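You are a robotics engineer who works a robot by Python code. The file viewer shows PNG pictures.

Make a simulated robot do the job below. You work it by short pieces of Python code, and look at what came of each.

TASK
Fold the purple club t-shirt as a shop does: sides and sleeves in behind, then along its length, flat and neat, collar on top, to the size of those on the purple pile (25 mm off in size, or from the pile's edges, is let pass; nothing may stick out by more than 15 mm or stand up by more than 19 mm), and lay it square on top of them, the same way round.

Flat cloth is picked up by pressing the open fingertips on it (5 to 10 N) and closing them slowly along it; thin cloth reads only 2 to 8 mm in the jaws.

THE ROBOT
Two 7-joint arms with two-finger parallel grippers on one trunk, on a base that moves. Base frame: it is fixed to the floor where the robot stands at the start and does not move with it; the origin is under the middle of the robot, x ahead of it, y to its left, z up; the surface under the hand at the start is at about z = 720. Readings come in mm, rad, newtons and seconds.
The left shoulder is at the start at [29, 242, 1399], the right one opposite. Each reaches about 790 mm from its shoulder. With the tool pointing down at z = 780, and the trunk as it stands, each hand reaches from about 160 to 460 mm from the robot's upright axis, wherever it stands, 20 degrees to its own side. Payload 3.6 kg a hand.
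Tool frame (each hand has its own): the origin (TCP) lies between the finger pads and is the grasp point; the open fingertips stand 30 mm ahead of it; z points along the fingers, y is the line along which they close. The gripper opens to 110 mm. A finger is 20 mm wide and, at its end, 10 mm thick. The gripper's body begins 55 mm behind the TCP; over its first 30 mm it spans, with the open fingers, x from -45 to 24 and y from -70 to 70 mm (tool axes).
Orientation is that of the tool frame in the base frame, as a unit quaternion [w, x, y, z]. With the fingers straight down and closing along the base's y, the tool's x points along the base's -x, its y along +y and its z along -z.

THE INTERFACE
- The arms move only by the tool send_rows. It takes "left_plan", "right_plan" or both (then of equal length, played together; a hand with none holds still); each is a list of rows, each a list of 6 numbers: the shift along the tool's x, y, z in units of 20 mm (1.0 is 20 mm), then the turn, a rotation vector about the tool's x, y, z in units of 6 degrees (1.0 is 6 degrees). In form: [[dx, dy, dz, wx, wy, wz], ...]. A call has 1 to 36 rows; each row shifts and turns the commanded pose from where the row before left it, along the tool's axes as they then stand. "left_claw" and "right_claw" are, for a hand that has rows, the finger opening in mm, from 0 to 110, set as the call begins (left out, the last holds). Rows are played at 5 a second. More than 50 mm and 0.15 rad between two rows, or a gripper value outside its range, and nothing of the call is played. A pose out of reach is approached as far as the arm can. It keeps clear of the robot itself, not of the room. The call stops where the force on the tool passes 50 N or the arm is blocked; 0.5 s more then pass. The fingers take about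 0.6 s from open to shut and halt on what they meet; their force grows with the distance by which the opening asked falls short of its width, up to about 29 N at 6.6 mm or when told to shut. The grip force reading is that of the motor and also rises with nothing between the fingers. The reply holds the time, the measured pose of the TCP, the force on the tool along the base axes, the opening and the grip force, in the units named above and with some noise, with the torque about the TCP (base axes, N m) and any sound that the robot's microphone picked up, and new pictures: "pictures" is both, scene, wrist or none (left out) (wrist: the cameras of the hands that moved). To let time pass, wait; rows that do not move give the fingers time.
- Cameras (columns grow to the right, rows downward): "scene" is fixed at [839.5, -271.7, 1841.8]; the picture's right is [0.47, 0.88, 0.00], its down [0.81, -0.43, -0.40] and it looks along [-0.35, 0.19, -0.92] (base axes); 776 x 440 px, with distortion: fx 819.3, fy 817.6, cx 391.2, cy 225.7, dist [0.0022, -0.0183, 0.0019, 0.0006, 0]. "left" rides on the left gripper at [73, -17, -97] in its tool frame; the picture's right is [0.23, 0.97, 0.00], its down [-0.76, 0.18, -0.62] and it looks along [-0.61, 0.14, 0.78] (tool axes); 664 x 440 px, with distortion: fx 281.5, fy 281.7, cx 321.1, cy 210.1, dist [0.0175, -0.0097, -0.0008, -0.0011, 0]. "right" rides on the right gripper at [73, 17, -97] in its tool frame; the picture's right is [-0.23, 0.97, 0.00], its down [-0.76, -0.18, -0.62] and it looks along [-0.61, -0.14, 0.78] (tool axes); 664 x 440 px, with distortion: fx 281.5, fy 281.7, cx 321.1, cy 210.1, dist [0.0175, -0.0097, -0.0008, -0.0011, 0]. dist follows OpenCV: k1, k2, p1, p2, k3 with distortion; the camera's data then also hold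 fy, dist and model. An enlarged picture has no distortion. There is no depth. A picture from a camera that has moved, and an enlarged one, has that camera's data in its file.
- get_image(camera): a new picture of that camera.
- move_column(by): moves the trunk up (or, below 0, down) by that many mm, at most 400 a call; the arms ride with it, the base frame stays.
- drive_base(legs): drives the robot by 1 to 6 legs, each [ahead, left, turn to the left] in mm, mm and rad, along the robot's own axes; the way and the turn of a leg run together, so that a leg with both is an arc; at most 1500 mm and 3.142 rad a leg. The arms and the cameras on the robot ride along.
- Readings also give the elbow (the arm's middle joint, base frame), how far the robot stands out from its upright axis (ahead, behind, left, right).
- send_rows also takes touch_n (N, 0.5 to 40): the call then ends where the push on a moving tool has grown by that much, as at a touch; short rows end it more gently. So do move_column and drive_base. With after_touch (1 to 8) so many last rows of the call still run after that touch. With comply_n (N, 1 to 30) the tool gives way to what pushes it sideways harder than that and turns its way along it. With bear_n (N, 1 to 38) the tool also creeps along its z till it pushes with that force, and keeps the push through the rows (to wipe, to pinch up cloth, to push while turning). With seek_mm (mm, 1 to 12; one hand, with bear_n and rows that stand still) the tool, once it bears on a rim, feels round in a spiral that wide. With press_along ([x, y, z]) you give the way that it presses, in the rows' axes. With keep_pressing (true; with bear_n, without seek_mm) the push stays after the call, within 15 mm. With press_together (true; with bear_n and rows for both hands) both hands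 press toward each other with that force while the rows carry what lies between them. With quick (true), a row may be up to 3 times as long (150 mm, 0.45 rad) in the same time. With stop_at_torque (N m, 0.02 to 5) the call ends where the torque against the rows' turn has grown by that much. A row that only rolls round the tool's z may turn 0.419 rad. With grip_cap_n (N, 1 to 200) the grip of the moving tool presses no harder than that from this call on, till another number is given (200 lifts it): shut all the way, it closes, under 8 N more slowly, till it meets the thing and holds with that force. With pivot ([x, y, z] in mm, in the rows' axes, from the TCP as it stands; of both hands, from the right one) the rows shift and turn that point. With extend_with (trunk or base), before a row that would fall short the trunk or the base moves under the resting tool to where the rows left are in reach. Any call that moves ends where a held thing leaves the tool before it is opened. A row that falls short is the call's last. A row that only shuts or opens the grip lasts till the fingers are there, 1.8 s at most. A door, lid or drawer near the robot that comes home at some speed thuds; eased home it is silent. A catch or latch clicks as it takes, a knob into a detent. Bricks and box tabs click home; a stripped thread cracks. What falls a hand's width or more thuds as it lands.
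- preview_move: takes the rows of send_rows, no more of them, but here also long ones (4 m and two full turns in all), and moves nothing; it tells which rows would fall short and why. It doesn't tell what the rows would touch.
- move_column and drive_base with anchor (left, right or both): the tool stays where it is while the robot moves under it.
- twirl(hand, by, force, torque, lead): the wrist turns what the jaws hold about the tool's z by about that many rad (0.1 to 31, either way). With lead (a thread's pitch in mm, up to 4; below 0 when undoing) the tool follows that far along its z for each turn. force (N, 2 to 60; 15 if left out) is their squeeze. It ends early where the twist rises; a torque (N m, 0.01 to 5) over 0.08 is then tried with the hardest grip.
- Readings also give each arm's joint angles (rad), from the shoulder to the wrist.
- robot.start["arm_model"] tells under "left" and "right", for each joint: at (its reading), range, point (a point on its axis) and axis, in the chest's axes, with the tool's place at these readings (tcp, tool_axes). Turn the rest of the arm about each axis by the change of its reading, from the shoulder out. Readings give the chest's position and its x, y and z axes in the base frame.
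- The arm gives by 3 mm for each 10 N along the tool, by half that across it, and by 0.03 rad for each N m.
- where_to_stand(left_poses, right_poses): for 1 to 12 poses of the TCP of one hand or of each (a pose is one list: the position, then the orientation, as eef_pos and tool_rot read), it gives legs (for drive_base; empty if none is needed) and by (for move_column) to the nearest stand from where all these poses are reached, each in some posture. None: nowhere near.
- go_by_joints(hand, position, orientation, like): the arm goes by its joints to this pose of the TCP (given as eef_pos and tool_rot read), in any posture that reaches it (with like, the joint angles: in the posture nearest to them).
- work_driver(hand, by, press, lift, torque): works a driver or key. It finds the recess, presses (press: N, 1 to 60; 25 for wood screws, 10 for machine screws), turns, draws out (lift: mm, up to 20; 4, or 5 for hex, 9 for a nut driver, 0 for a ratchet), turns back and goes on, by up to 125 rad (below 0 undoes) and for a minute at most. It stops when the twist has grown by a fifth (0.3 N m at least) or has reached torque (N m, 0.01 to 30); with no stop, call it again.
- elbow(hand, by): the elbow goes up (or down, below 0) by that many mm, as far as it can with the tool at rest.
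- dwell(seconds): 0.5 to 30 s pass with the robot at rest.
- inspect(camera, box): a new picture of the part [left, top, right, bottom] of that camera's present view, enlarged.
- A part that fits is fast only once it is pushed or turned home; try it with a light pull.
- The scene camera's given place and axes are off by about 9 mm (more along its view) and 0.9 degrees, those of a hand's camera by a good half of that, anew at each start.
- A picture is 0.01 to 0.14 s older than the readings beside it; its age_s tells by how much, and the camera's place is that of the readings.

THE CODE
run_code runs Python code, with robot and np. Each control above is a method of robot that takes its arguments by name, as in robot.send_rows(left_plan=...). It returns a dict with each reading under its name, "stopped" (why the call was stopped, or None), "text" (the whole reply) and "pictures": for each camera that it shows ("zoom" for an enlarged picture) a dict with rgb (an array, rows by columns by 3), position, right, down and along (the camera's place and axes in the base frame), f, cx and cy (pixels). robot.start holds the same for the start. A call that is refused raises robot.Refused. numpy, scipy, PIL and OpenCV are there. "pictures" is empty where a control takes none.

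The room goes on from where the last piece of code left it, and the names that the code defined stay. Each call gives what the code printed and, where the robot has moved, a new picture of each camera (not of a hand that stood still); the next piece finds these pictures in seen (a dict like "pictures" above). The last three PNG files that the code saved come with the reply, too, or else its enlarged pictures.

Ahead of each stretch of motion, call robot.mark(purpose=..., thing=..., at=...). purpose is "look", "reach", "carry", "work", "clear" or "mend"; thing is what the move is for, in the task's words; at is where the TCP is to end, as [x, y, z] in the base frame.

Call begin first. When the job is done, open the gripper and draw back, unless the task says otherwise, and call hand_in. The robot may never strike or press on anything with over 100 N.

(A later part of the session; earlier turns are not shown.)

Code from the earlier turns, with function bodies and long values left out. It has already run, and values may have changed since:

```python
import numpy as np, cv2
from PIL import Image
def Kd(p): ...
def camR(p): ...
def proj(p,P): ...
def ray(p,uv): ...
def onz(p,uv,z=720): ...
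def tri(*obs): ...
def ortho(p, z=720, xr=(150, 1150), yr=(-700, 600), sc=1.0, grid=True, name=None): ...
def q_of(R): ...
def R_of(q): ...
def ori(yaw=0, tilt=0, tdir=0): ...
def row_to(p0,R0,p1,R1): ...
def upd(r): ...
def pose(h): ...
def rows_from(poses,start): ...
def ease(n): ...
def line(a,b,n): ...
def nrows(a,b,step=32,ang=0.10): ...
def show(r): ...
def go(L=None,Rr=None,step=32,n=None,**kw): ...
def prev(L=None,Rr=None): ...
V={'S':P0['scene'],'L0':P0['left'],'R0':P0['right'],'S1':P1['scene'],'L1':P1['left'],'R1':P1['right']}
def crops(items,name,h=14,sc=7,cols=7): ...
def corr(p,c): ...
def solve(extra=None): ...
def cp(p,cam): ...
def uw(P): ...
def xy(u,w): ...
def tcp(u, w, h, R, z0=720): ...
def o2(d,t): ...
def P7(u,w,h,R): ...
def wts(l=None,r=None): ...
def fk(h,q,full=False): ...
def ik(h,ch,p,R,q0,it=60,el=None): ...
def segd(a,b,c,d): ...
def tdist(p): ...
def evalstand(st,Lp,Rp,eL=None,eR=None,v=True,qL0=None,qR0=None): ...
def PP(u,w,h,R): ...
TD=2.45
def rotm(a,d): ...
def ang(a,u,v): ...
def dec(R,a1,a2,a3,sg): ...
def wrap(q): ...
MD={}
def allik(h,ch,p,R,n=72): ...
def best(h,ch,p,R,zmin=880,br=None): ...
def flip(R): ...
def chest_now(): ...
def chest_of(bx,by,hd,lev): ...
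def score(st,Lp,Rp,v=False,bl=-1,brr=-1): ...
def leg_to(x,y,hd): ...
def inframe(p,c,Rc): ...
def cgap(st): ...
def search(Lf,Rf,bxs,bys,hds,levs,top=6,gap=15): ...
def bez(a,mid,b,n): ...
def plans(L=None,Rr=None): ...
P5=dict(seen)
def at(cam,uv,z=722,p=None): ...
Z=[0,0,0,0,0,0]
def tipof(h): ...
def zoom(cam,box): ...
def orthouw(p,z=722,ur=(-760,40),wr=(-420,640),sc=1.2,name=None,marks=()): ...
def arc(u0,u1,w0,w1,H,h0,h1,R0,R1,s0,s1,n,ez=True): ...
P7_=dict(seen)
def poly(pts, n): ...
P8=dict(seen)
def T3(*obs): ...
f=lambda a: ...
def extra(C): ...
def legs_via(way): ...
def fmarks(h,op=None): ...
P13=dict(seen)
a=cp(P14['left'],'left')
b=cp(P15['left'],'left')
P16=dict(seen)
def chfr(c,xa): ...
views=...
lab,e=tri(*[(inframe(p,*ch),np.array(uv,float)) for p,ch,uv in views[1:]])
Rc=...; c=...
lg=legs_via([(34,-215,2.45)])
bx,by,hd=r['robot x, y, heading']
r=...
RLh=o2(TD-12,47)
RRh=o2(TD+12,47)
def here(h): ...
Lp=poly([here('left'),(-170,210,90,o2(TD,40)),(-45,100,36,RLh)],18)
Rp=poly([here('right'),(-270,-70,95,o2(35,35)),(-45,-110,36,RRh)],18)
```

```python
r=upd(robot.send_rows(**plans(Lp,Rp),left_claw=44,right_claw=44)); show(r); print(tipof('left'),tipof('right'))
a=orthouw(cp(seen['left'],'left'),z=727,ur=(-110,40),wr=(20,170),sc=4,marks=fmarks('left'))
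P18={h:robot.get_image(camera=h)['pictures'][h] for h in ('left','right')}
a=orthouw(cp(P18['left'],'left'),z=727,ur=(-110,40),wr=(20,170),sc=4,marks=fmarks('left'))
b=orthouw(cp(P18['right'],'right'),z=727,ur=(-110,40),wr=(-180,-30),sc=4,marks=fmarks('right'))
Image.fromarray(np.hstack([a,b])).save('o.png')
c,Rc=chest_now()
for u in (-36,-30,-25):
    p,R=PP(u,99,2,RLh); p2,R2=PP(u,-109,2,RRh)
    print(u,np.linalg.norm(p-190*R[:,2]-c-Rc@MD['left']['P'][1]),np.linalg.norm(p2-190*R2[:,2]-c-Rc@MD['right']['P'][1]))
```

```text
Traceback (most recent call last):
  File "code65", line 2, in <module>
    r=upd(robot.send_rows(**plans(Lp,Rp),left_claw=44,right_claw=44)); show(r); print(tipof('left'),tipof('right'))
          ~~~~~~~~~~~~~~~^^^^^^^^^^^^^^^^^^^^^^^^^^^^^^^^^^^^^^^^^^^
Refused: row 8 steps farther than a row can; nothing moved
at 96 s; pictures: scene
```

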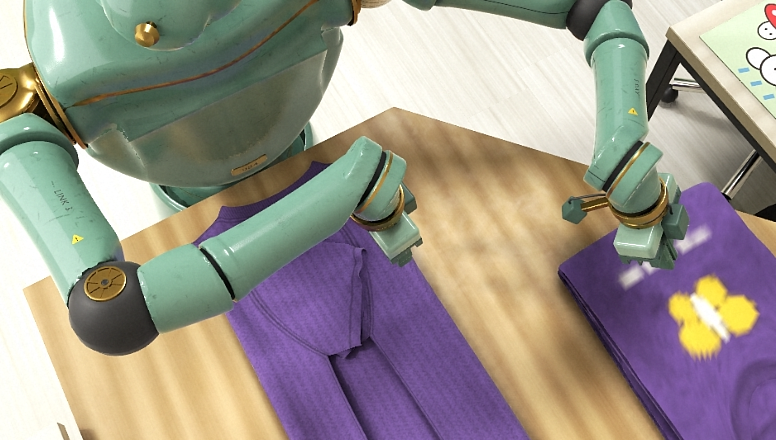

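```python
Lp=poly([here('left'),(-170,210,90,o2(TD,40)),(-45,100,36,RLh)],22)
Rp=poly([here('right'),(-270,-70,95,o2(45,30)),(-45,-110,36,RRh)],22)
pl=plans(Lp,Rp); print(max(np.linalg.norm(x[3:]) for x in pl['right_plan'])*0.1047,robot.preview_move(**pl)['text'])
r=upd(robot.send_rows(**pl,left_claw=44,right_claw=44)); show(r); print(tipof('left'),tipof('right'))
P18={h:robot.get_image(camera=h)['pictures'][h] for h in ('left','right')}
a=orthouw(cp(P18['left'],'left'),z=727,ur=(-110,40),wr=(20,170),sc=4,marks=fmarks('left'))
b=orthouw(cp(P18['right'],'right'),z=727,ur=(-110,40),wr=(-180,-30),sc=4,marks=fmarks('right'))
Image.fromarray(np.hstack([a,b])).save('o.png')
c,Rc=chest_now()
for u in (-36,-30,-25):
    p,R=PP(u,99,2,RLh); p2,R2=PP(u,-109,2,RRh)
    print(u,np.linalg.norm(p-190*R[:,2]-c-Rc@MD['left']['P'][1]),np.linalg.norm(p2-190*R2[:,2]-c-Rc@MD['right']['P'][1]))
```

```text
0.10710166738301428 every row is in reach
t 101.2 stopped: None
left [862.2 -70.5 783.7] z [ 0.72 -0.12 -0.68] y [0.17 0.99 0.  ] F [0.0, 0.2, 0.2] open 44.0 grip 0.0 elbow [460.8, 70.9, 905.9] q [1.536, 0.162, -1.009, 0.848, 0.927, -1.045, 0.714]
right [ 872.7 -289.7  782.9] z [ 0.7   0.18 -0.69] y [-0.25  0.97  0.  ] F [-0.6, 0.1, 0.0] open 44.2 grip 0.1 elbow [497.1, -477.0, 961.1] q [1.773, 0.22, -1.625, 0.838, 1.255, -0.813, 0.885]
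base [35.5, -217.9, 0.043] chest [159.9, -210.3, 1014.4] [0.9389, 0.041, -0.3418] travel [-128.0, 635.0] out [870.0, 310.0, 350.0, 350.0]
["left joints allow a turn about the tool's z of: [3.84, -2.967]", "right joints allow a turn about the tool's z of: [2.269, -3.84]"]
[-45.7  98.8 755.9] [ -44.7 -111.5  755. ]
-36 586.8414817096204 586.8197106178528
-30 592.6024852923593 592.5759031997205
-25 597.4069157681631 597.3763955461841
at 101 s; pictures: scene, right, left, o.png
```

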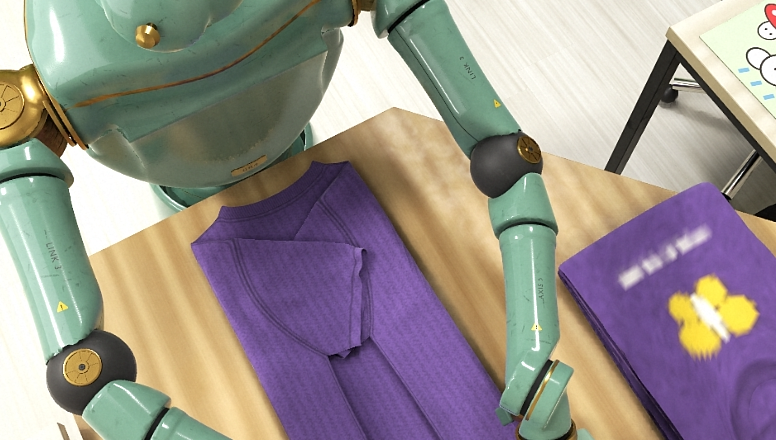

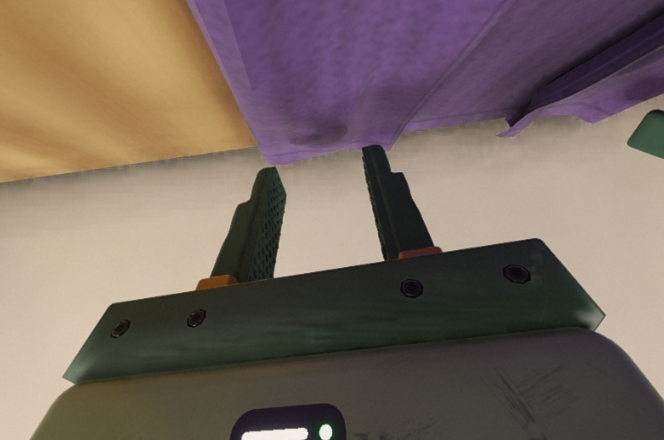

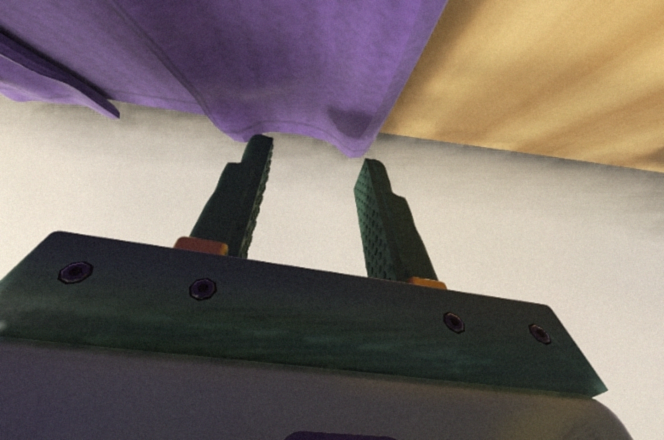

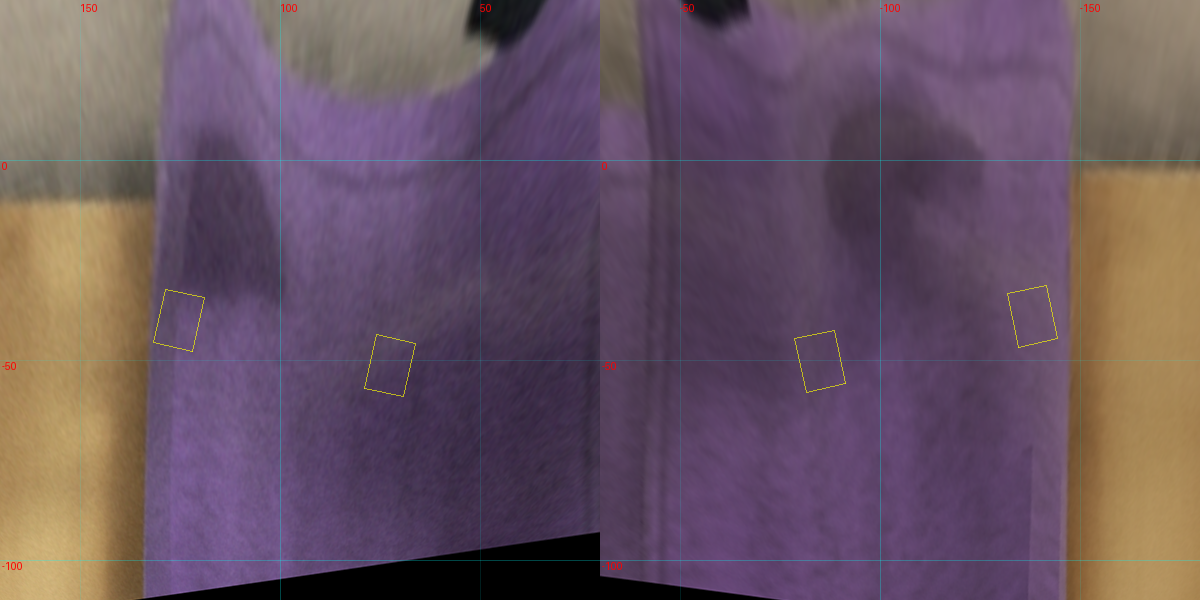

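```python
PA=[0.73,0,0.68]
r=go(PP(-31,96,11,RLh),PP(-31,-111,11,RRh),n=4)
r=upd(robot.send_rows(left_plan=[Z]*6,right_plan=[Z]*6,bear_n=8,press_along=PA,pictures='wrist')); show(r); print(tipof('left'),tipof('right'))
Image.fromarray(np.hstack([r['pictures']['right']['rgb'],r['pictures']['left']['rgb']])).save('mid.png')
robot.mark(purpose='work',thing='pinch the hem corners of the purple t-shirt',at=[float(v) for v in pose('left')[0]])
def inward(d,n,**kw):
    return upd(robot.send_rows(left_plan=[[0,-d/20/n,0,0,0,0]]*n,right_plan=[[0,d/20/n,0,0,0,0]]*n,bear_n=8,press_along=PA,**kw))
if min(r['left_wrist_force'][2],r['right_wrist_force'][2])>4:
    r=inward(8,2); r=inward(10,3,left_claw=25,right_claw=25,grip_cap_n=25); show(r); print(tipof('left'),tipof('right'))
```

```text
t 103.0 stopped: None
left [877.2 -72.1 758.1] z [ 0.72 -0.12 -0.68] y [ 0.17  0.99 -0.  ] F [0.0, 0.1, 0.1] open 44.0 grip 0.0 elbow [464.9, 41.9, 911.0] q [1.555, 0.07, -1.012, 0.613, 0.922, -0.881, 0.572]
right [ 887.  -287.8  759.7] z [ 0.71  0.19 -0.68] y [-0.25  0.97  0.  ] F [-0.8, 0.4, 0.1] open 44.2 grip 0.1 elbow [495.0, -446.9, 945.0] q [1.721, 0.122, -1.597, 0.623, 1.288, -0.712, 0.716]
base [35.5, -217.9, 0.043] chest [160.1, -210.3, 1014.3] [0.9388, 0.041, -0.3421] travel [-128.0, 635.0] out [880.0, 310.0, 320.0, 310.0]
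["left joints allow a turn about the tool's z of: [3.665, -2.618]", "right joints allow a turn about the tool's z of: [2.269, -3.665]"]
t 104.5 stopped: None
left [877.1 -72.2 750.1] z [ 0.73 -0.13 -0.67] y [ 0.17  0.99 -0.  ] F [1.1, 1.0, 7.6] open 43.8 grip 0.0 elbow [464.0, 37.0, 909.0] q [1.546, 0.054, -1.012, 0.571, 0.913, -0.834, 0.546]
right [ 886.6 -287.5  752.9] z [ 0.72  0.19 -0.67] y [-0.25  0.97  0.  ] F [0.0, -0.8, 8.3] open 44.2 grip 0.1 elbow [493.9, -442.2, 940.9] q [1.703, 0.108, -1.593, 0.593, 1.279, -0.684, 0.702]
base [35.5, -217.9, 0.043] chest [158.0, -210.2, 1014.7] [0.9394, 0.041, -0.3402] travel [-128.0, 635.0] out [880.0, 310.0, 310.0, 310.0]
["left joints allow a turn about the tool's z of: [3.665, -2.618]", "right joints allow a turn about the tool's z of: [2.443, -3.665]"]
[-30.6  96.3 722.5] [ -30.3 -109.8  725.3]
t 106.6 stopped: None
left [874.3 -89.4 750.4] z [ 0.73 -0.12 -0.67] y [ 0.16  0.99 -0.  ] F [1.0, 2.2, 7.2] open 23.4 grip 0.3 elbow [464.0, 27.1, 909.0] q [1.548, 0.023, -1.021, 0.569, 0.874, -0.846, 0.597]
right [ 882.6 -270.9  753.1] z [ 0.72  0.19 -0.67] y [-0.25  0.97  0.  ] F [-1.4, -2.0, 7.9] open 23.2 grip 0.5 elbow [494.0, -433.0, 940.2] q [1.703, 0.079, -1.597, 0.59, 1.251, -0.7, 0.749]
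base [35.5, -217.9, 0.043] chest [158.0, -210.1, 1014.6] [0.9394, 0.041, -0.3403] travel [-128.0, 635.0] out [880.0, 310.0, 310.0, 300.0]
["left joints allow a turn about the tool's z of: [3.665, -2.618]", "right joints allow a turn about the tool's z of: [2.269, -3.665]"]
[-34.2  79.4 722.8] [-33.6 -93.1 725.5]
at 107 s; pictures: scene, right, left, mid.png
```

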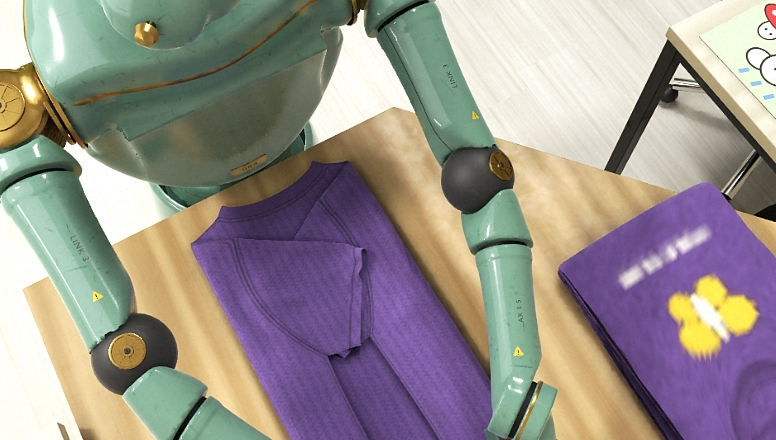

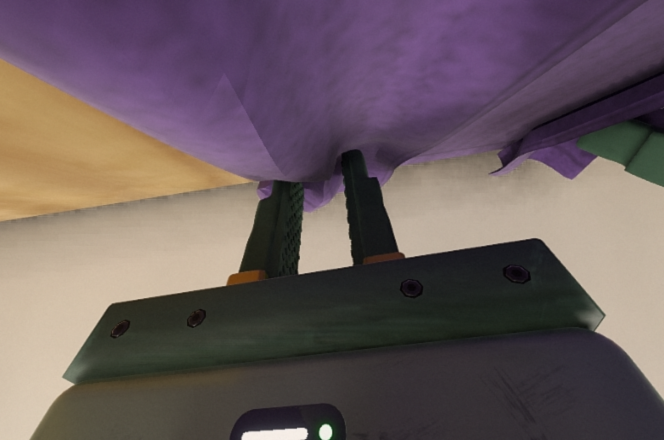

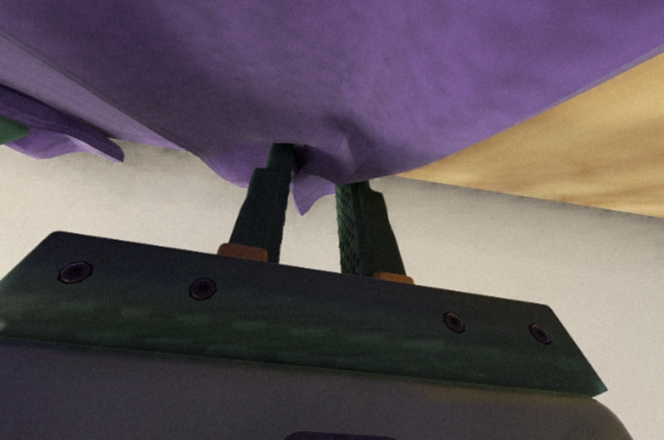

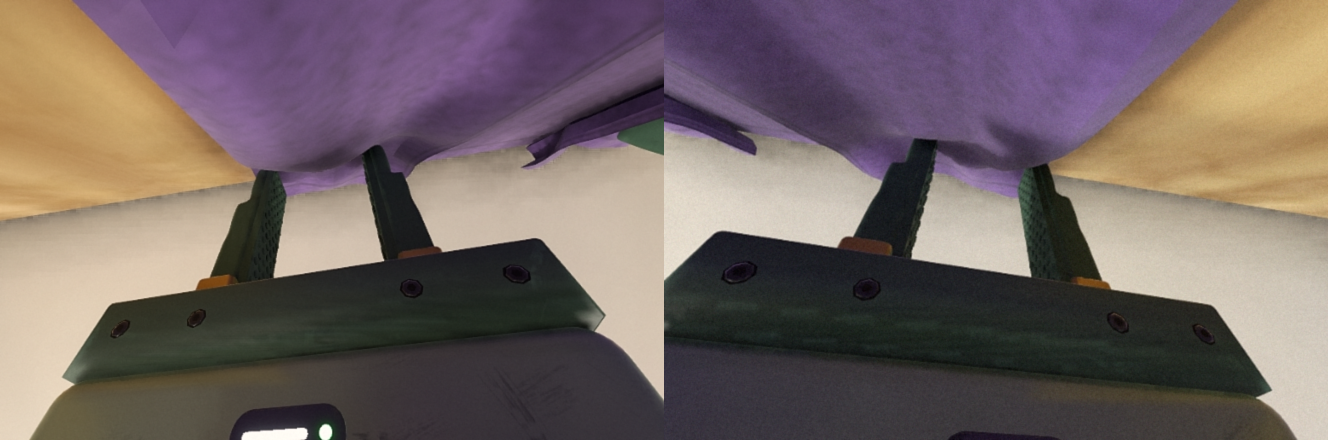

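```python
r=inward(1,5,left_claw=0,right_claw=0,grip_cap_n=28); show(r); print(tipof('left'),tipof('right'))
a=zoom('right',[180,80,664,260]); b=zoom('left',[0,80,484,260])
Image.fromarray(np.hstack([cv2.resize(a['rgb'],(664,440)),cv2.resize(b['rgb'],(664,440))])).save('z.png')
```

```text
t 113.0 stopped: None
left [874.  -91.5 750.2] z [ 0.73 -0.12 -0.67] y [ 0.16  0.99 -0.  ] F [0.7, 0.9, 8.5] open 7.4 grip 9.0 elbow [464.0, 27.1, 909.0] q [1.546, 0.021, -1.018, 0.569, 0.874, -0.846, 0.597]
right [ 882.3 -270.3  753.5] z [ 0.72  0.18 -0.67] y [-0.24  0.97  0.  ] F [-1.4, -1.7, 7.6] open 6.2 grip 5.5 elbow [494.1, -432.0, 940.0] q [1.703, 0.077, -1.59, 0.592, 1.241, -0.703, 0.757]
base [35.5, -217.9, 0.043] chest [157.9, -210.2, 1014.6] [0.9394, 0.0411, -0.3402] travel [-128.0, 635.0] out [870.0, 310.0, 310.0, 300.0]
["left joints allow a turn about the tool's z of: [3.665, -2.618]", "right joints allow a turn about the tool's z of: [2.269, -3.665]"]
[-34.6  77.2 722.6] [-33.8 -92.6 725.9]
at 113 s; pictures: scene, right, left, z.png
```

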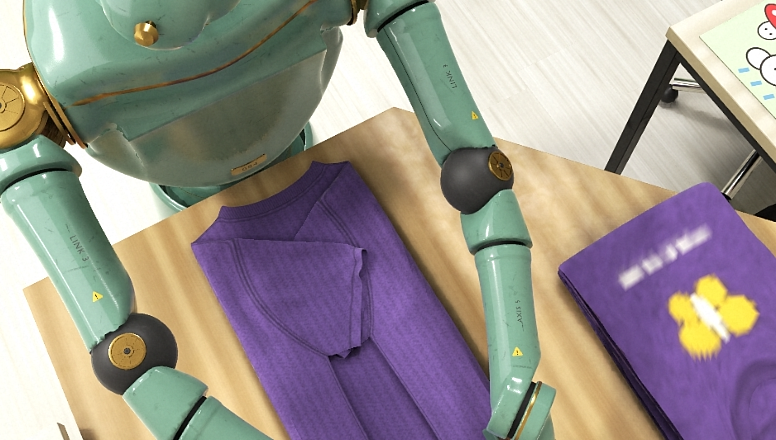

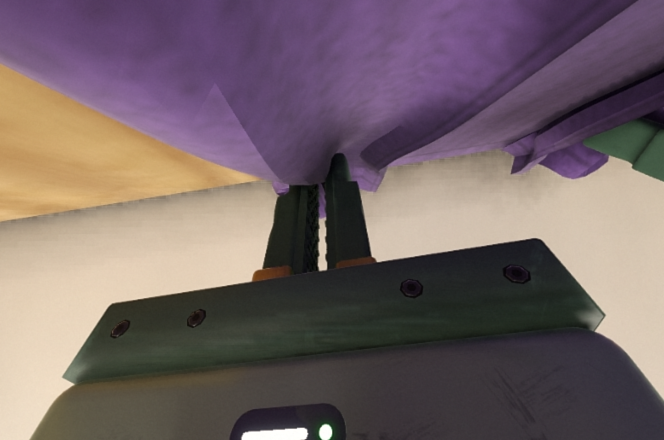

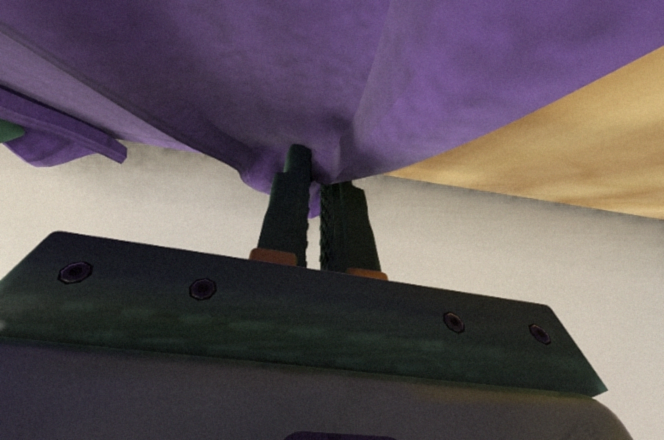

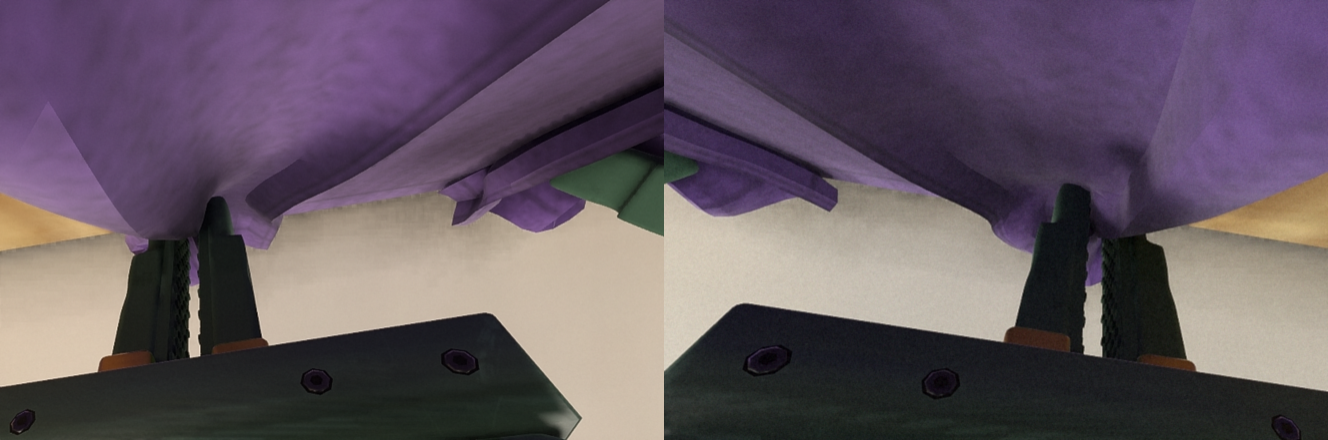

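```python
lv=-385
for bx in (-110,-150,-190,-230):
    print(bx); score((bx,-222,2.45,lv),[PP(-327,77,278,RLh),PP(-592,77,26,RLh),PP(-690,95,25,o2(TD,10))],[PP(-327,-92,278,RRh),PP(-592,-92,26,RRh),PP(-690,-115,25,o2(TD,10))],True)
def two(pts,wl,wr,n,RL_=None,RR_=None,dz=(0,0)):
    return poly([(u,wl,h+dz[0],RL_) for u,h in pts],n),poly([(u,wr,h+dz[1],RR_) for u,h in pts],n)
Lp,Rp=two([(-34.3,3),(-37,28),(-60,85),(-130,178),(-228,245),(-327,278)],77.2,-92.6,24,RLh,RRh,(0,2.5))
pl=plans(Lp,Rp); t=robot.preview_move(**pl)['text']; print(t)
if 'every row' in t:
    robot.mark(purpose='work',thing='fold the purple t-shirt along its length',at=[float(v) for v in Lp[-1][0]])
    pl={k:[Z,Z]+v for k,v in pl.items()}
    r=upd(robot.send_rows(**pl,left_claw=0,right_claw=0,grip_cap_n=200)); show(r); print(tipof('left'),tipof('right'))
```

```text
-110
  L ext 465 [ 1.8  0.3 -0.9  1.6  1.4 -2.   1.4] [317. 115. 986.] | R ext 464 [ 1.8  0.3 -0.9  1.6  1.4 -2.   1.4] [ 344. -523.  985.] | arms 178 trunk 441
  none True True
  none True True
-150
  L ext 502 [ 1.8  0.2 -0.8  1.4  1.3 -1.9  1.2] [284.  86. 982.] | R ext 500 [ 1.8  0.2 -0.8  1.4  1.3 -1.9  1.2] [ 308. -494.  980.] | arms 178 trunk 437
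  L ext 257 [ 1.9  0.5 -2.   2.5  1.  -1.9  2.5] [253. 174. 990.] | R ext 254 [ 1.9  0.6 -2.   2.5  1.  -1.8  2.5] [ 282. -589.  990.] | arms 178 trunk 267
  L ext 265 [ 1.9  0.6 -1.7  2.4  1.8 -1.9  2.5] [252. 176. 995.] | R ext 259 [ 1.8  0.6 -1.7  2.5  1.8 -1.9  2.5] [ 278. -598.  985.] | arms 210 trunk 262
-190
  L ext 539 [ 1.8  0.1 -0.6  1.1  1.1 -1.8  1. ] [249.  45. 983.] | R ext 537 [ 1.8  0.1 -0.7  1.1  1.2 -1.8  1. ] [ 271. -463.  986.] | arms 178 trunk 415
  L ext 289 [ 1.8  0.6 -1.9  2.3  0.9 -1.7  2.3] [205. 186. 979.] | R ext 286 [ 1.9  0.6 -1.9  2.4  0.9 -1.7  2.3] [ 235. -603.  982.] | arms 178 trunk 300
  L ext 299 [ 1.8  0.6 -1.7  2.3  1.9 -1.9  2.3] [208. 182. 982.] | R ext 293 [ 1.9  0.6 -1.7  2.3  1.8 -1.8  2.3] [ 235. -604.  992.] | arms 210 trunk 298
-230
  L ext 577 [ 1.9  0.  -0.7  0.8  1.1 -1.6  0.8] [ 211.   25. 1023.] | R ext 574 [ 1.9  0.  -0.6  0.8  1.  -1.6  0.7] [ 231. -433. 1014.] | arms 178 trunk 402
  L ext 324 [ 1.9  0.6 -1.9  2.2  0.9 -1.6  2.2] [167. 184. 986.] | R ext 319 [ 1.9  0.6 -1.9  2.2  0.9 -1.5  2.1] [ 195. -604.  990.] | arms 178 trunk 335
  L ext 335 [ 1.9  0.6 -1.7  2.2  1.9 -1.8  2.2] [170. 179. 991.] | R ext 328 [ 1.9  0.6 -1.7  2.2  1.8 -1.8  2.1] [ 195. -604.  995.] | arms 210 trunk 335
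every row is in reach
t 118.7 stopped: None
left [ 584.6 -104.  1022.6] z [ 0.72 -0.12 -0.69] y [0.17 0.99 0.  ] F [0.2, 0.2, -0.3] open 7.0 grip 7.4 elbow [444.9, 174.8, 1019.2] q [1.901, 0.51, -1.019, 2.159, 1.881, -2.318, 2.04]
right [ 592.4 -282.3 1025.2] z [ 0.7   0.19 -0.69] y [-0.26  0.97 -0.  ] F [-0.2, 0.3, 0.0] open 2.4 grip 29.3 elbow [433.0, -604.0, 1128.9] q [2.384, 0.644, -1.543, 2.157, 1.782, -1.707, 1.876]
base [35.5, -217.9, 0.043] chest [159.4, -210.4, 1015.1] [0.9392, 0.041, -0.3409] travel [-128.0, 635.0] out [580.0, 310.0, 450.0, 460.0]
["left joints allow a turn about the tool's z of: [5.236, -1.047]", "right joints allow a turn about the tool's z of: [1.047, -5.061]"]
[-324.6   77.3  994.7] [-324.5  -92.1  997.3]
at 119 s; pictures: scene, right, left
```

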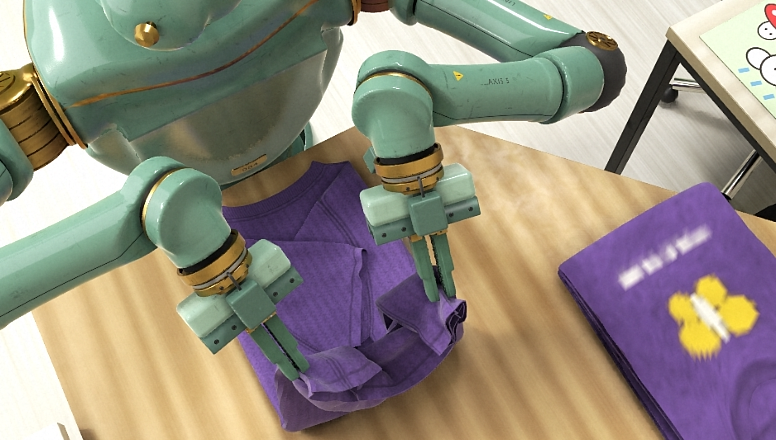

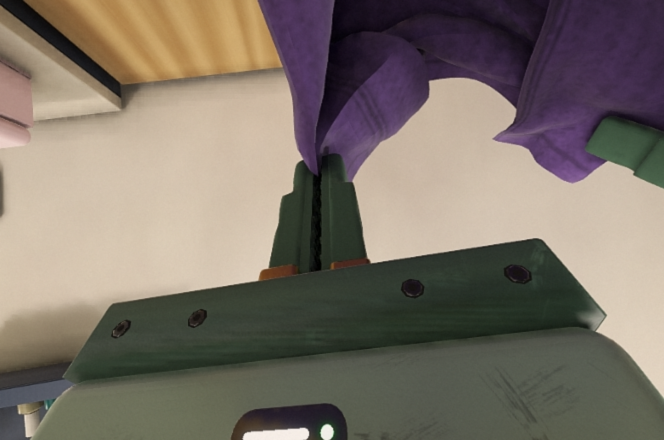

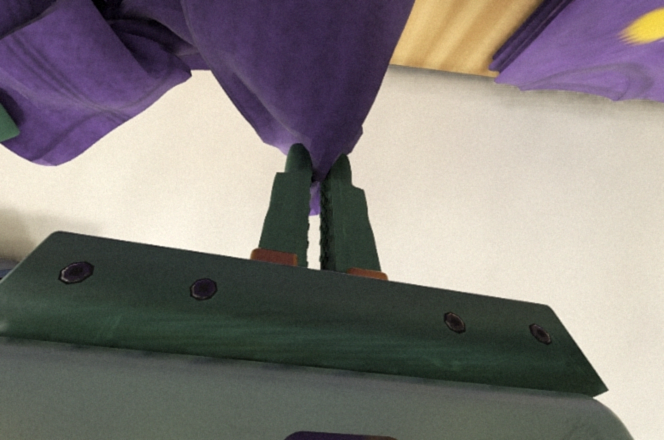

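```python
P19=dict(seen)
V['s19']=zoom('scene',[230,230,500,440]); V['r19']=zoom('right',[230,0,664,260]); V['l19']=zoom('left',[0,0,430,260])
for k in ('s19','r19','l19'): Image.fromarray(cv2.resize((255*(V[k]['rgb']/255.)**0.75).astype(np.uint8),None,fx=1.7,fy=1.7,interpolation=cv2.INTER_CUBIC)).save(k+'.png')
```

```text
at 119 s; pictures: s19.png, r19.png, l19.png
```

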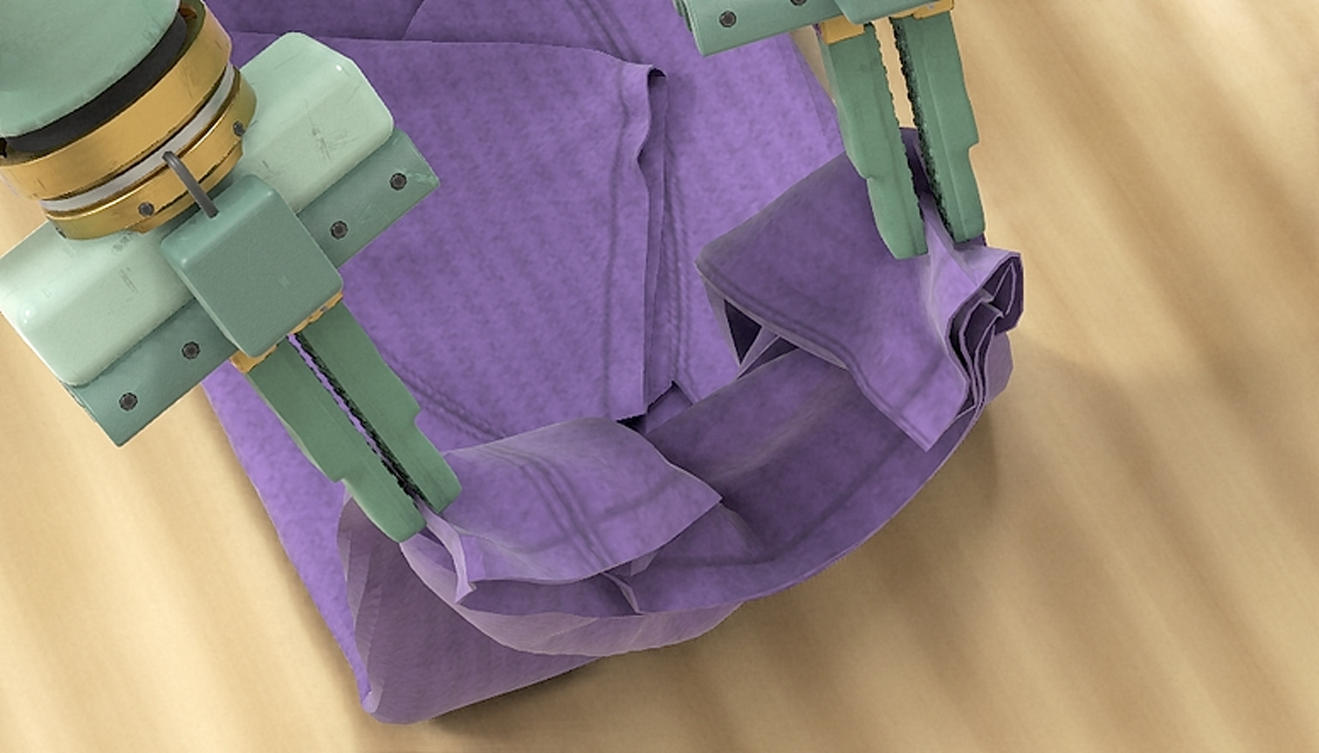

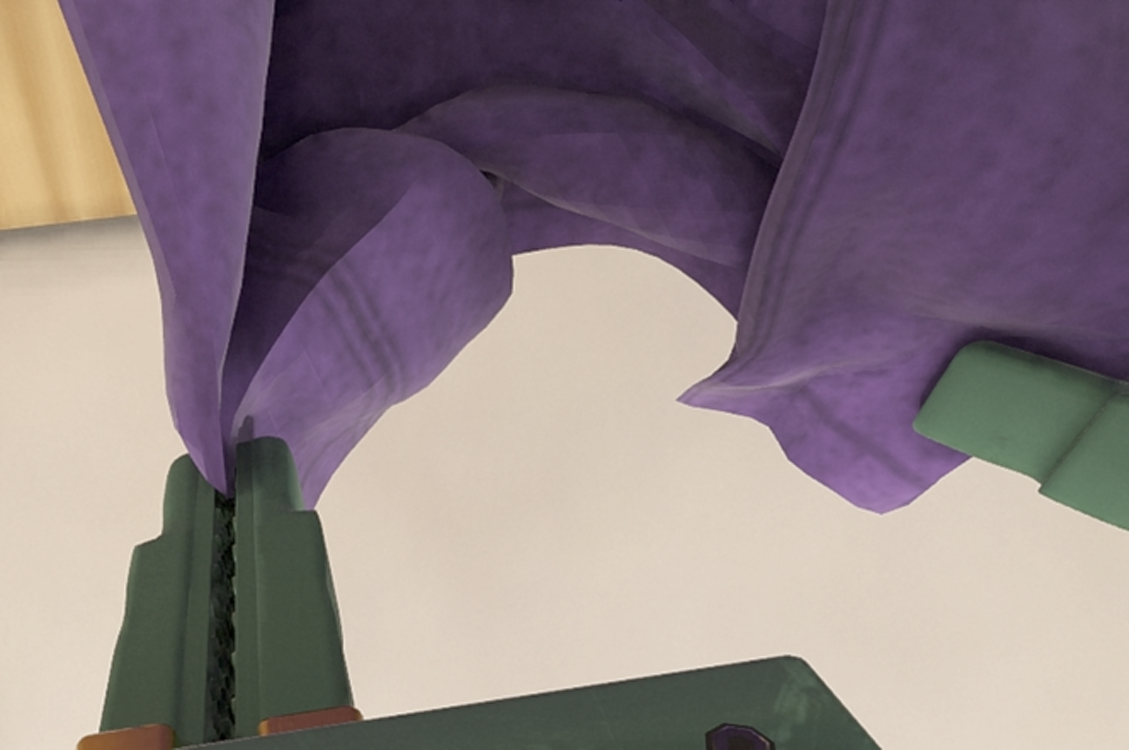

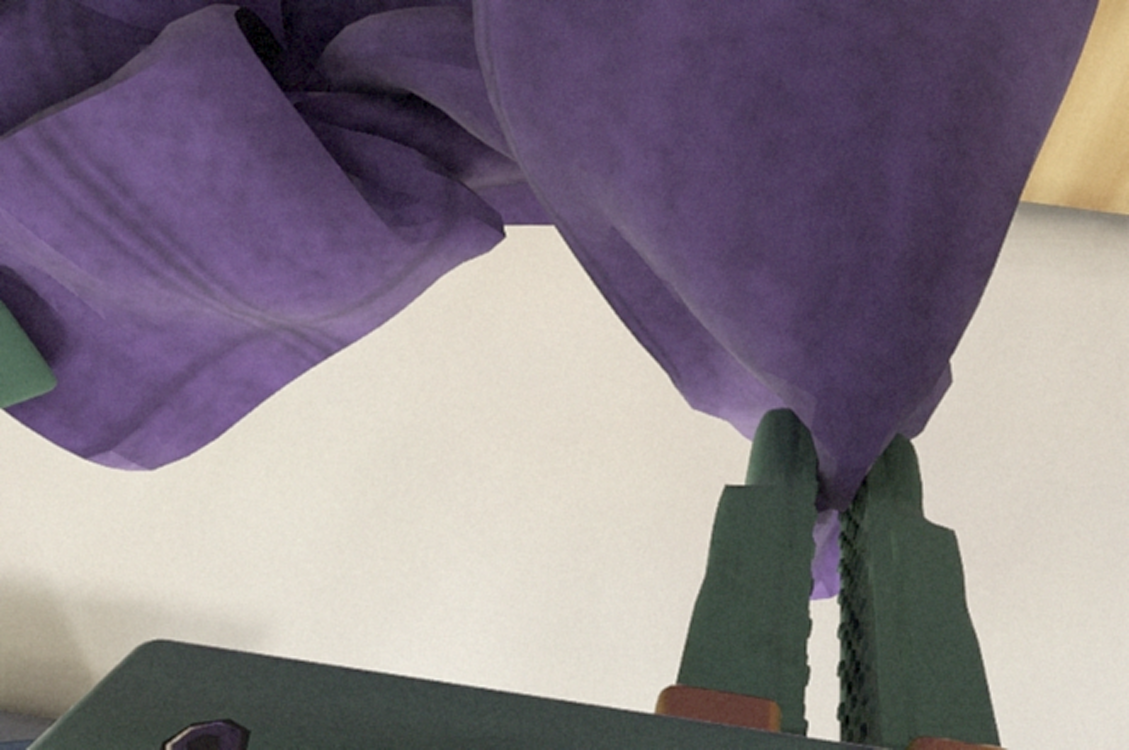

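```python
lg=legs_via([(-175,-226,2.45)])
r=upd(robot.drive_base(legs=lg,anchor='both')); show(r); print(tipof('left'),tipof('right'))
Lp=poly([(-325,77,274,RLh),(-385,92,212,RLh),(-500,95,105,RLh)],14); Rp=poly([(-325,-92,277,RRh),(-385,-114,217,RRh),(-500,-120,112,RRh)],14)
print(robot.preview_move(**plans(Lp+poly([(-500,95,105,RLh),(-592,95,26,RLh)],6),Rp+poly([(-500,-120,112,RRh),(-592,-120,30,RRh)],6)))['text'])
```

```text
chest gaps [36, 57, 78, 99, 120, 141, 162, 183, 204, 225]
t 124.2 stopped: None
left [ 580.3 -103.9 1022.3] z [ 0.72 -0.12 -0.69] y [0.17 0.99 0.  ] F [-0.2, 0.2, -0.3] open 7.0 grip 7.7 elbow [260.9, 74.9, 992.0] q [1.808, 0.19, -0.815, 1.236, 1.276, -1.833, 1.089]
right [ 587.1 -281.7 1024.7] z [ 0.7   0.18 -0.69] y [-0.26  0.97 -0.  ] F [-0.3, 0.1, -0.2] open 2.4 grip 28.9 elbow [270.0, -527.9, 1082.0] q [2.159, 0.356, -1.468, 1.243, 1.599, -1.414, 1.141]
base [-176.8, -227.3, 0.047] chest [-55.0, -218.9, 1013.4] [0.9383, 0.0418, -0.3433] travel [-127.0, 636.0] out [800.0, 320.0, 360.0, 390.0]
[-328.9   77.6  994.4] [-329.7  -91.3  996.8]
every row is in reach
at 125 s; pictures: scene, right, left
```

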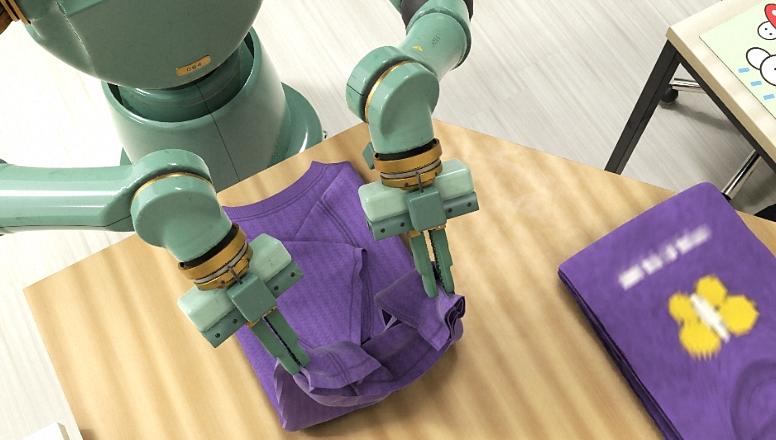

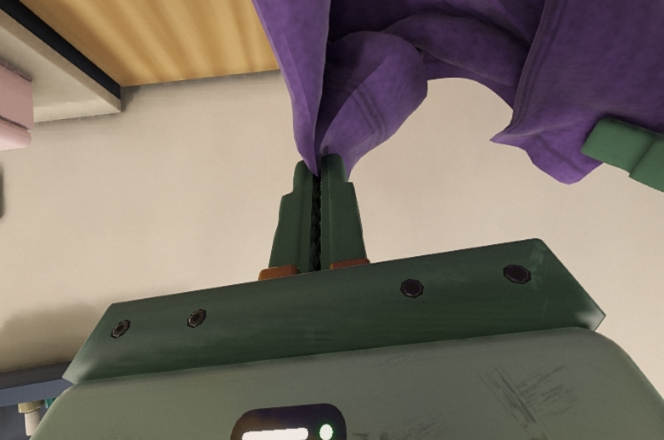

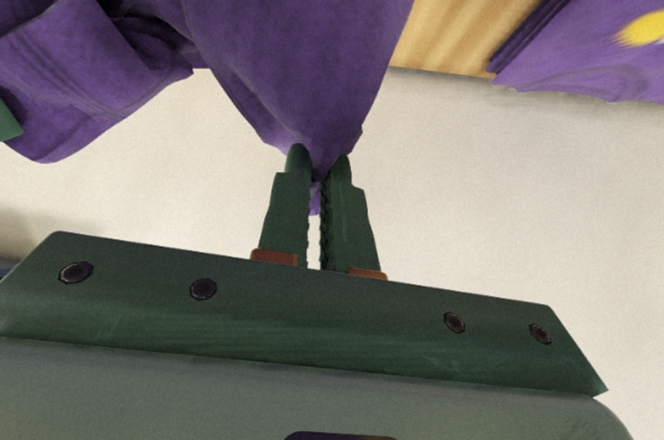

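```python
print('foot',at('scene',(290,431),728),at('scene',(340,421),728))
Lp=poly([(-329,77.6,274,RLh),(-385,92,212,RLh),(-500,95,105,RLh)],15); Rp=poly([(-329.7,-91.3,277,RRh),(-385,-114,217,RRh),(-500,-120,112,RRh)],15)
r=upd(robot.send_rows(**plans(Lp,Rp))); show(r); print(tipof('left'),tipof('right'))
zs=zoom('scene',[150,130,560,440])
orthouw(zs,z=732,ur=(-740,-250),wr=(-250,250),sc=1.8,name='o.png',marks=[[(-700,-146),(-335,-146),(-335,129),(-700,129)]])
Image.fromarray(cv2.resize(zs['rgb'],None,fx=2,fy=2,interpolation=cv2.INTER_CUBIC)).save('z.png')
```

```text
foot [[-338.1 -138.9]] [[-316.5  -74.8]]
t 128.6 stopped: None
left [408.2 -94.  853.3] z [ 0.72 -0.12 -0.68] y [ 0.16  0.99 -0.  ] F [0.1, 0.2, -0.1] open 6.9 grip 7.9 elbow [181.1, 173.1, 856.0] q [1.288, 0.539, -0.948, 2.168, 1.155, -2.002, 1.611]
right [ 417.7 -318.4  859.9] z [ 0.71  0.18 -0.68] y [-0.25  0.97  0.  ] F [-0.4, 0.3, 0.1] open 2.4 grip 29.0 elbow [231.2, -637.0, 1010.0] q [1.939, 0.74, -1.653, 2.189, 1.187, -1.532, 1.838]
base [-176.7, -227.3, 0.047] chest [-55.5, -218.9, 1014.3] [0.9387, 0.0418, -0.3422] travel [-127.0, 636.0] out [620.0, 320.0, 460.0, 490.0]
["left joints allow a turn about the tool's z of: [4.887, -2.269]", "right joints allow a turn about the tool's z of: [1.222, -5.236]"]
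[-500.2   94.7  825.5] [-500.4 -120.8  832.1]
at 129 s; pictures: scene, right, left, o.png, z.png
```

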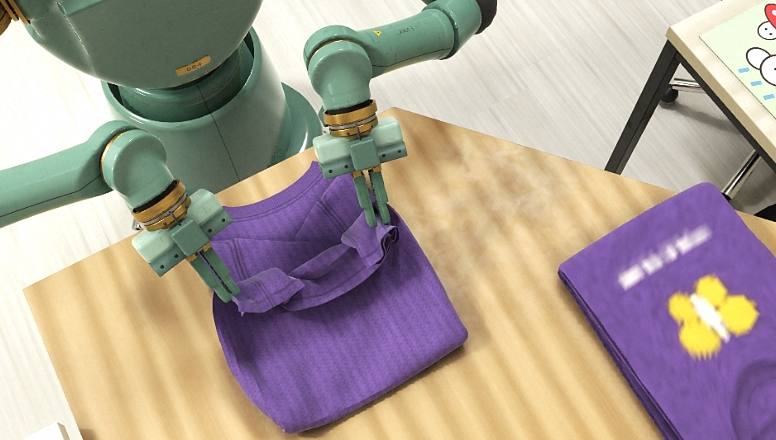

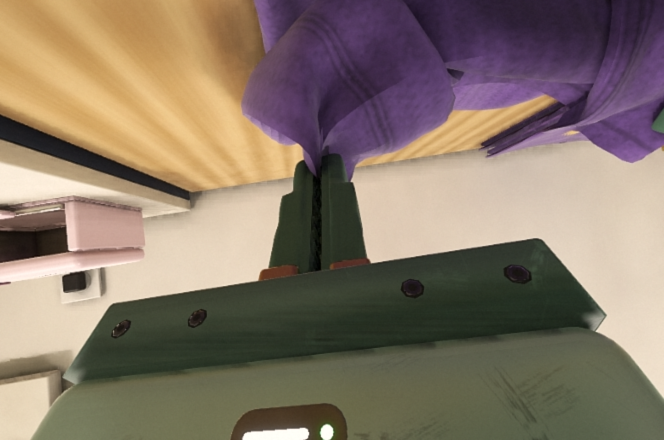

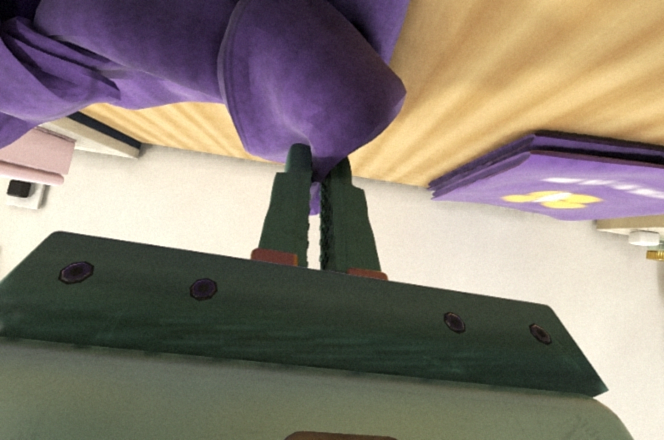

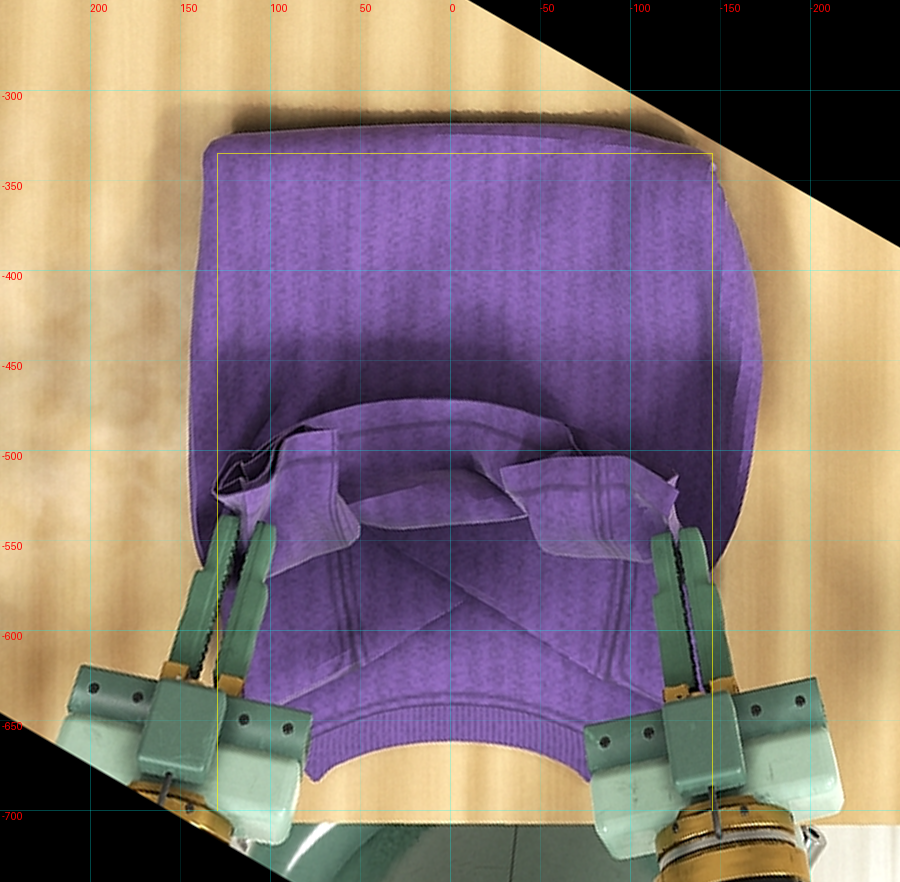

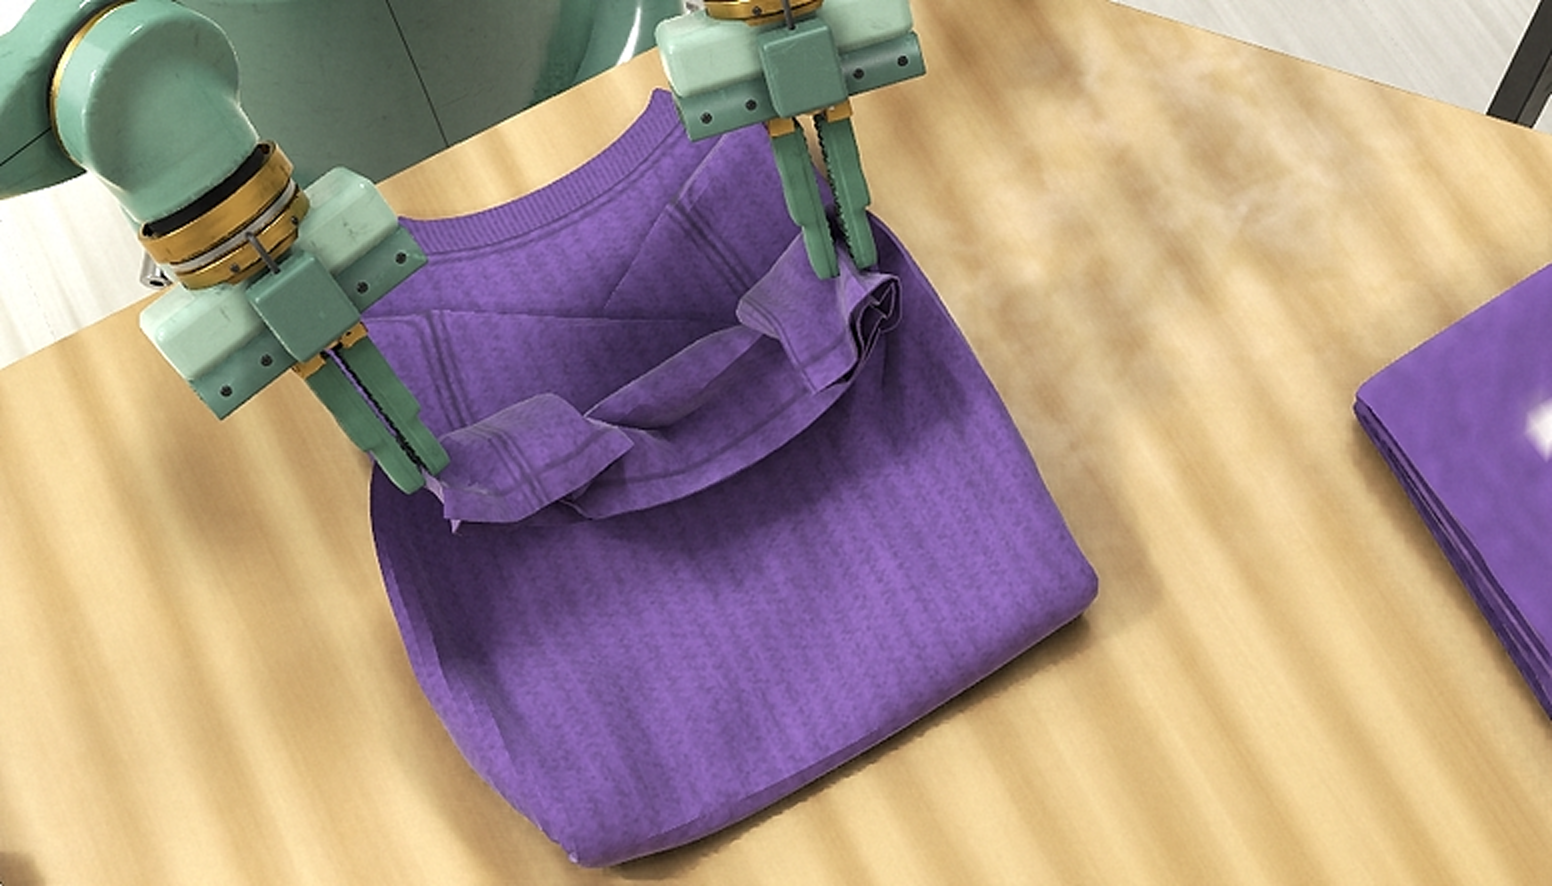

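```python
Lp=poly([(-500,95,105,RLh),(-555,92,72,RLh),(-592,90,44,RLh)],9); Rp=poly([(-500,-121,112,RRh),(-557,-117,80,RRh),(-596,-114,52,RRh)],9)
r=upd(robot.send_rows(**plans(Lp,Rp))); show(r); print(tipof('left'),tipof('right'))
def look(z=735,box=[150,130,560,440],ur=(-740,-250),wr=(-250,250),marks=None):
    zs=zoom('scene',box)
    orthouw(zs,z=z,ur=ur,wr=wr,sc=1.8,name='o.png',marks=marks or [[(-700,-146),(-335,-146),(-335,129),(-700,129)]])
    Image.fromarray(cv2.resize(zs['rgb'],None,fx=2,fy=2,interpolation=cv2.INTER_CUBIC)).save('z.png'); return zs
zs=look()
```

```text
t 131.1 stopped: None
left [ 316.7 -102.2  791.9] z [ 0.72 -0.12 -0.68] y [0.16 0.99 0.01] F [0.3, 0.2, 0.0] open 6.9 grip 8.2 elbow [136.1, 183.1, 810.1] q [1.068, 0.586, -1.084, 2.435, 0.976, -2.135, 1.819]
right [ 322.2 -315.8  799.4] z [ 0.71  0.18 -0.69] y [-0.25  0.97 -0.  ] F [-0.2, 0.3, 0.0] open 2.4 grip 29.0 elbow [232.1, -633.0, 968.0] q [1.791, 0.723, -1.782, 2.477, 1.026, -1.815, 2.217]
base [-176.7, -227.3, 0.045] chest [-55.3, -219.2, 1013.5] [0.9384, 0.0418, -0.343] travel [-127.0, 636.0] out [530.0, 320.0, 470.0, 490.0]
["left joints allow a turn about the tool's z of: [5.76, -2.269]", "right joints allow a turn about the tool's z of: [2.094, -5.76]"]
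[-592.    90.6  764.1] [-595.7 -114.2  771.5]
at 131 s; pictures: scene, right, left, o.png, z.png
```

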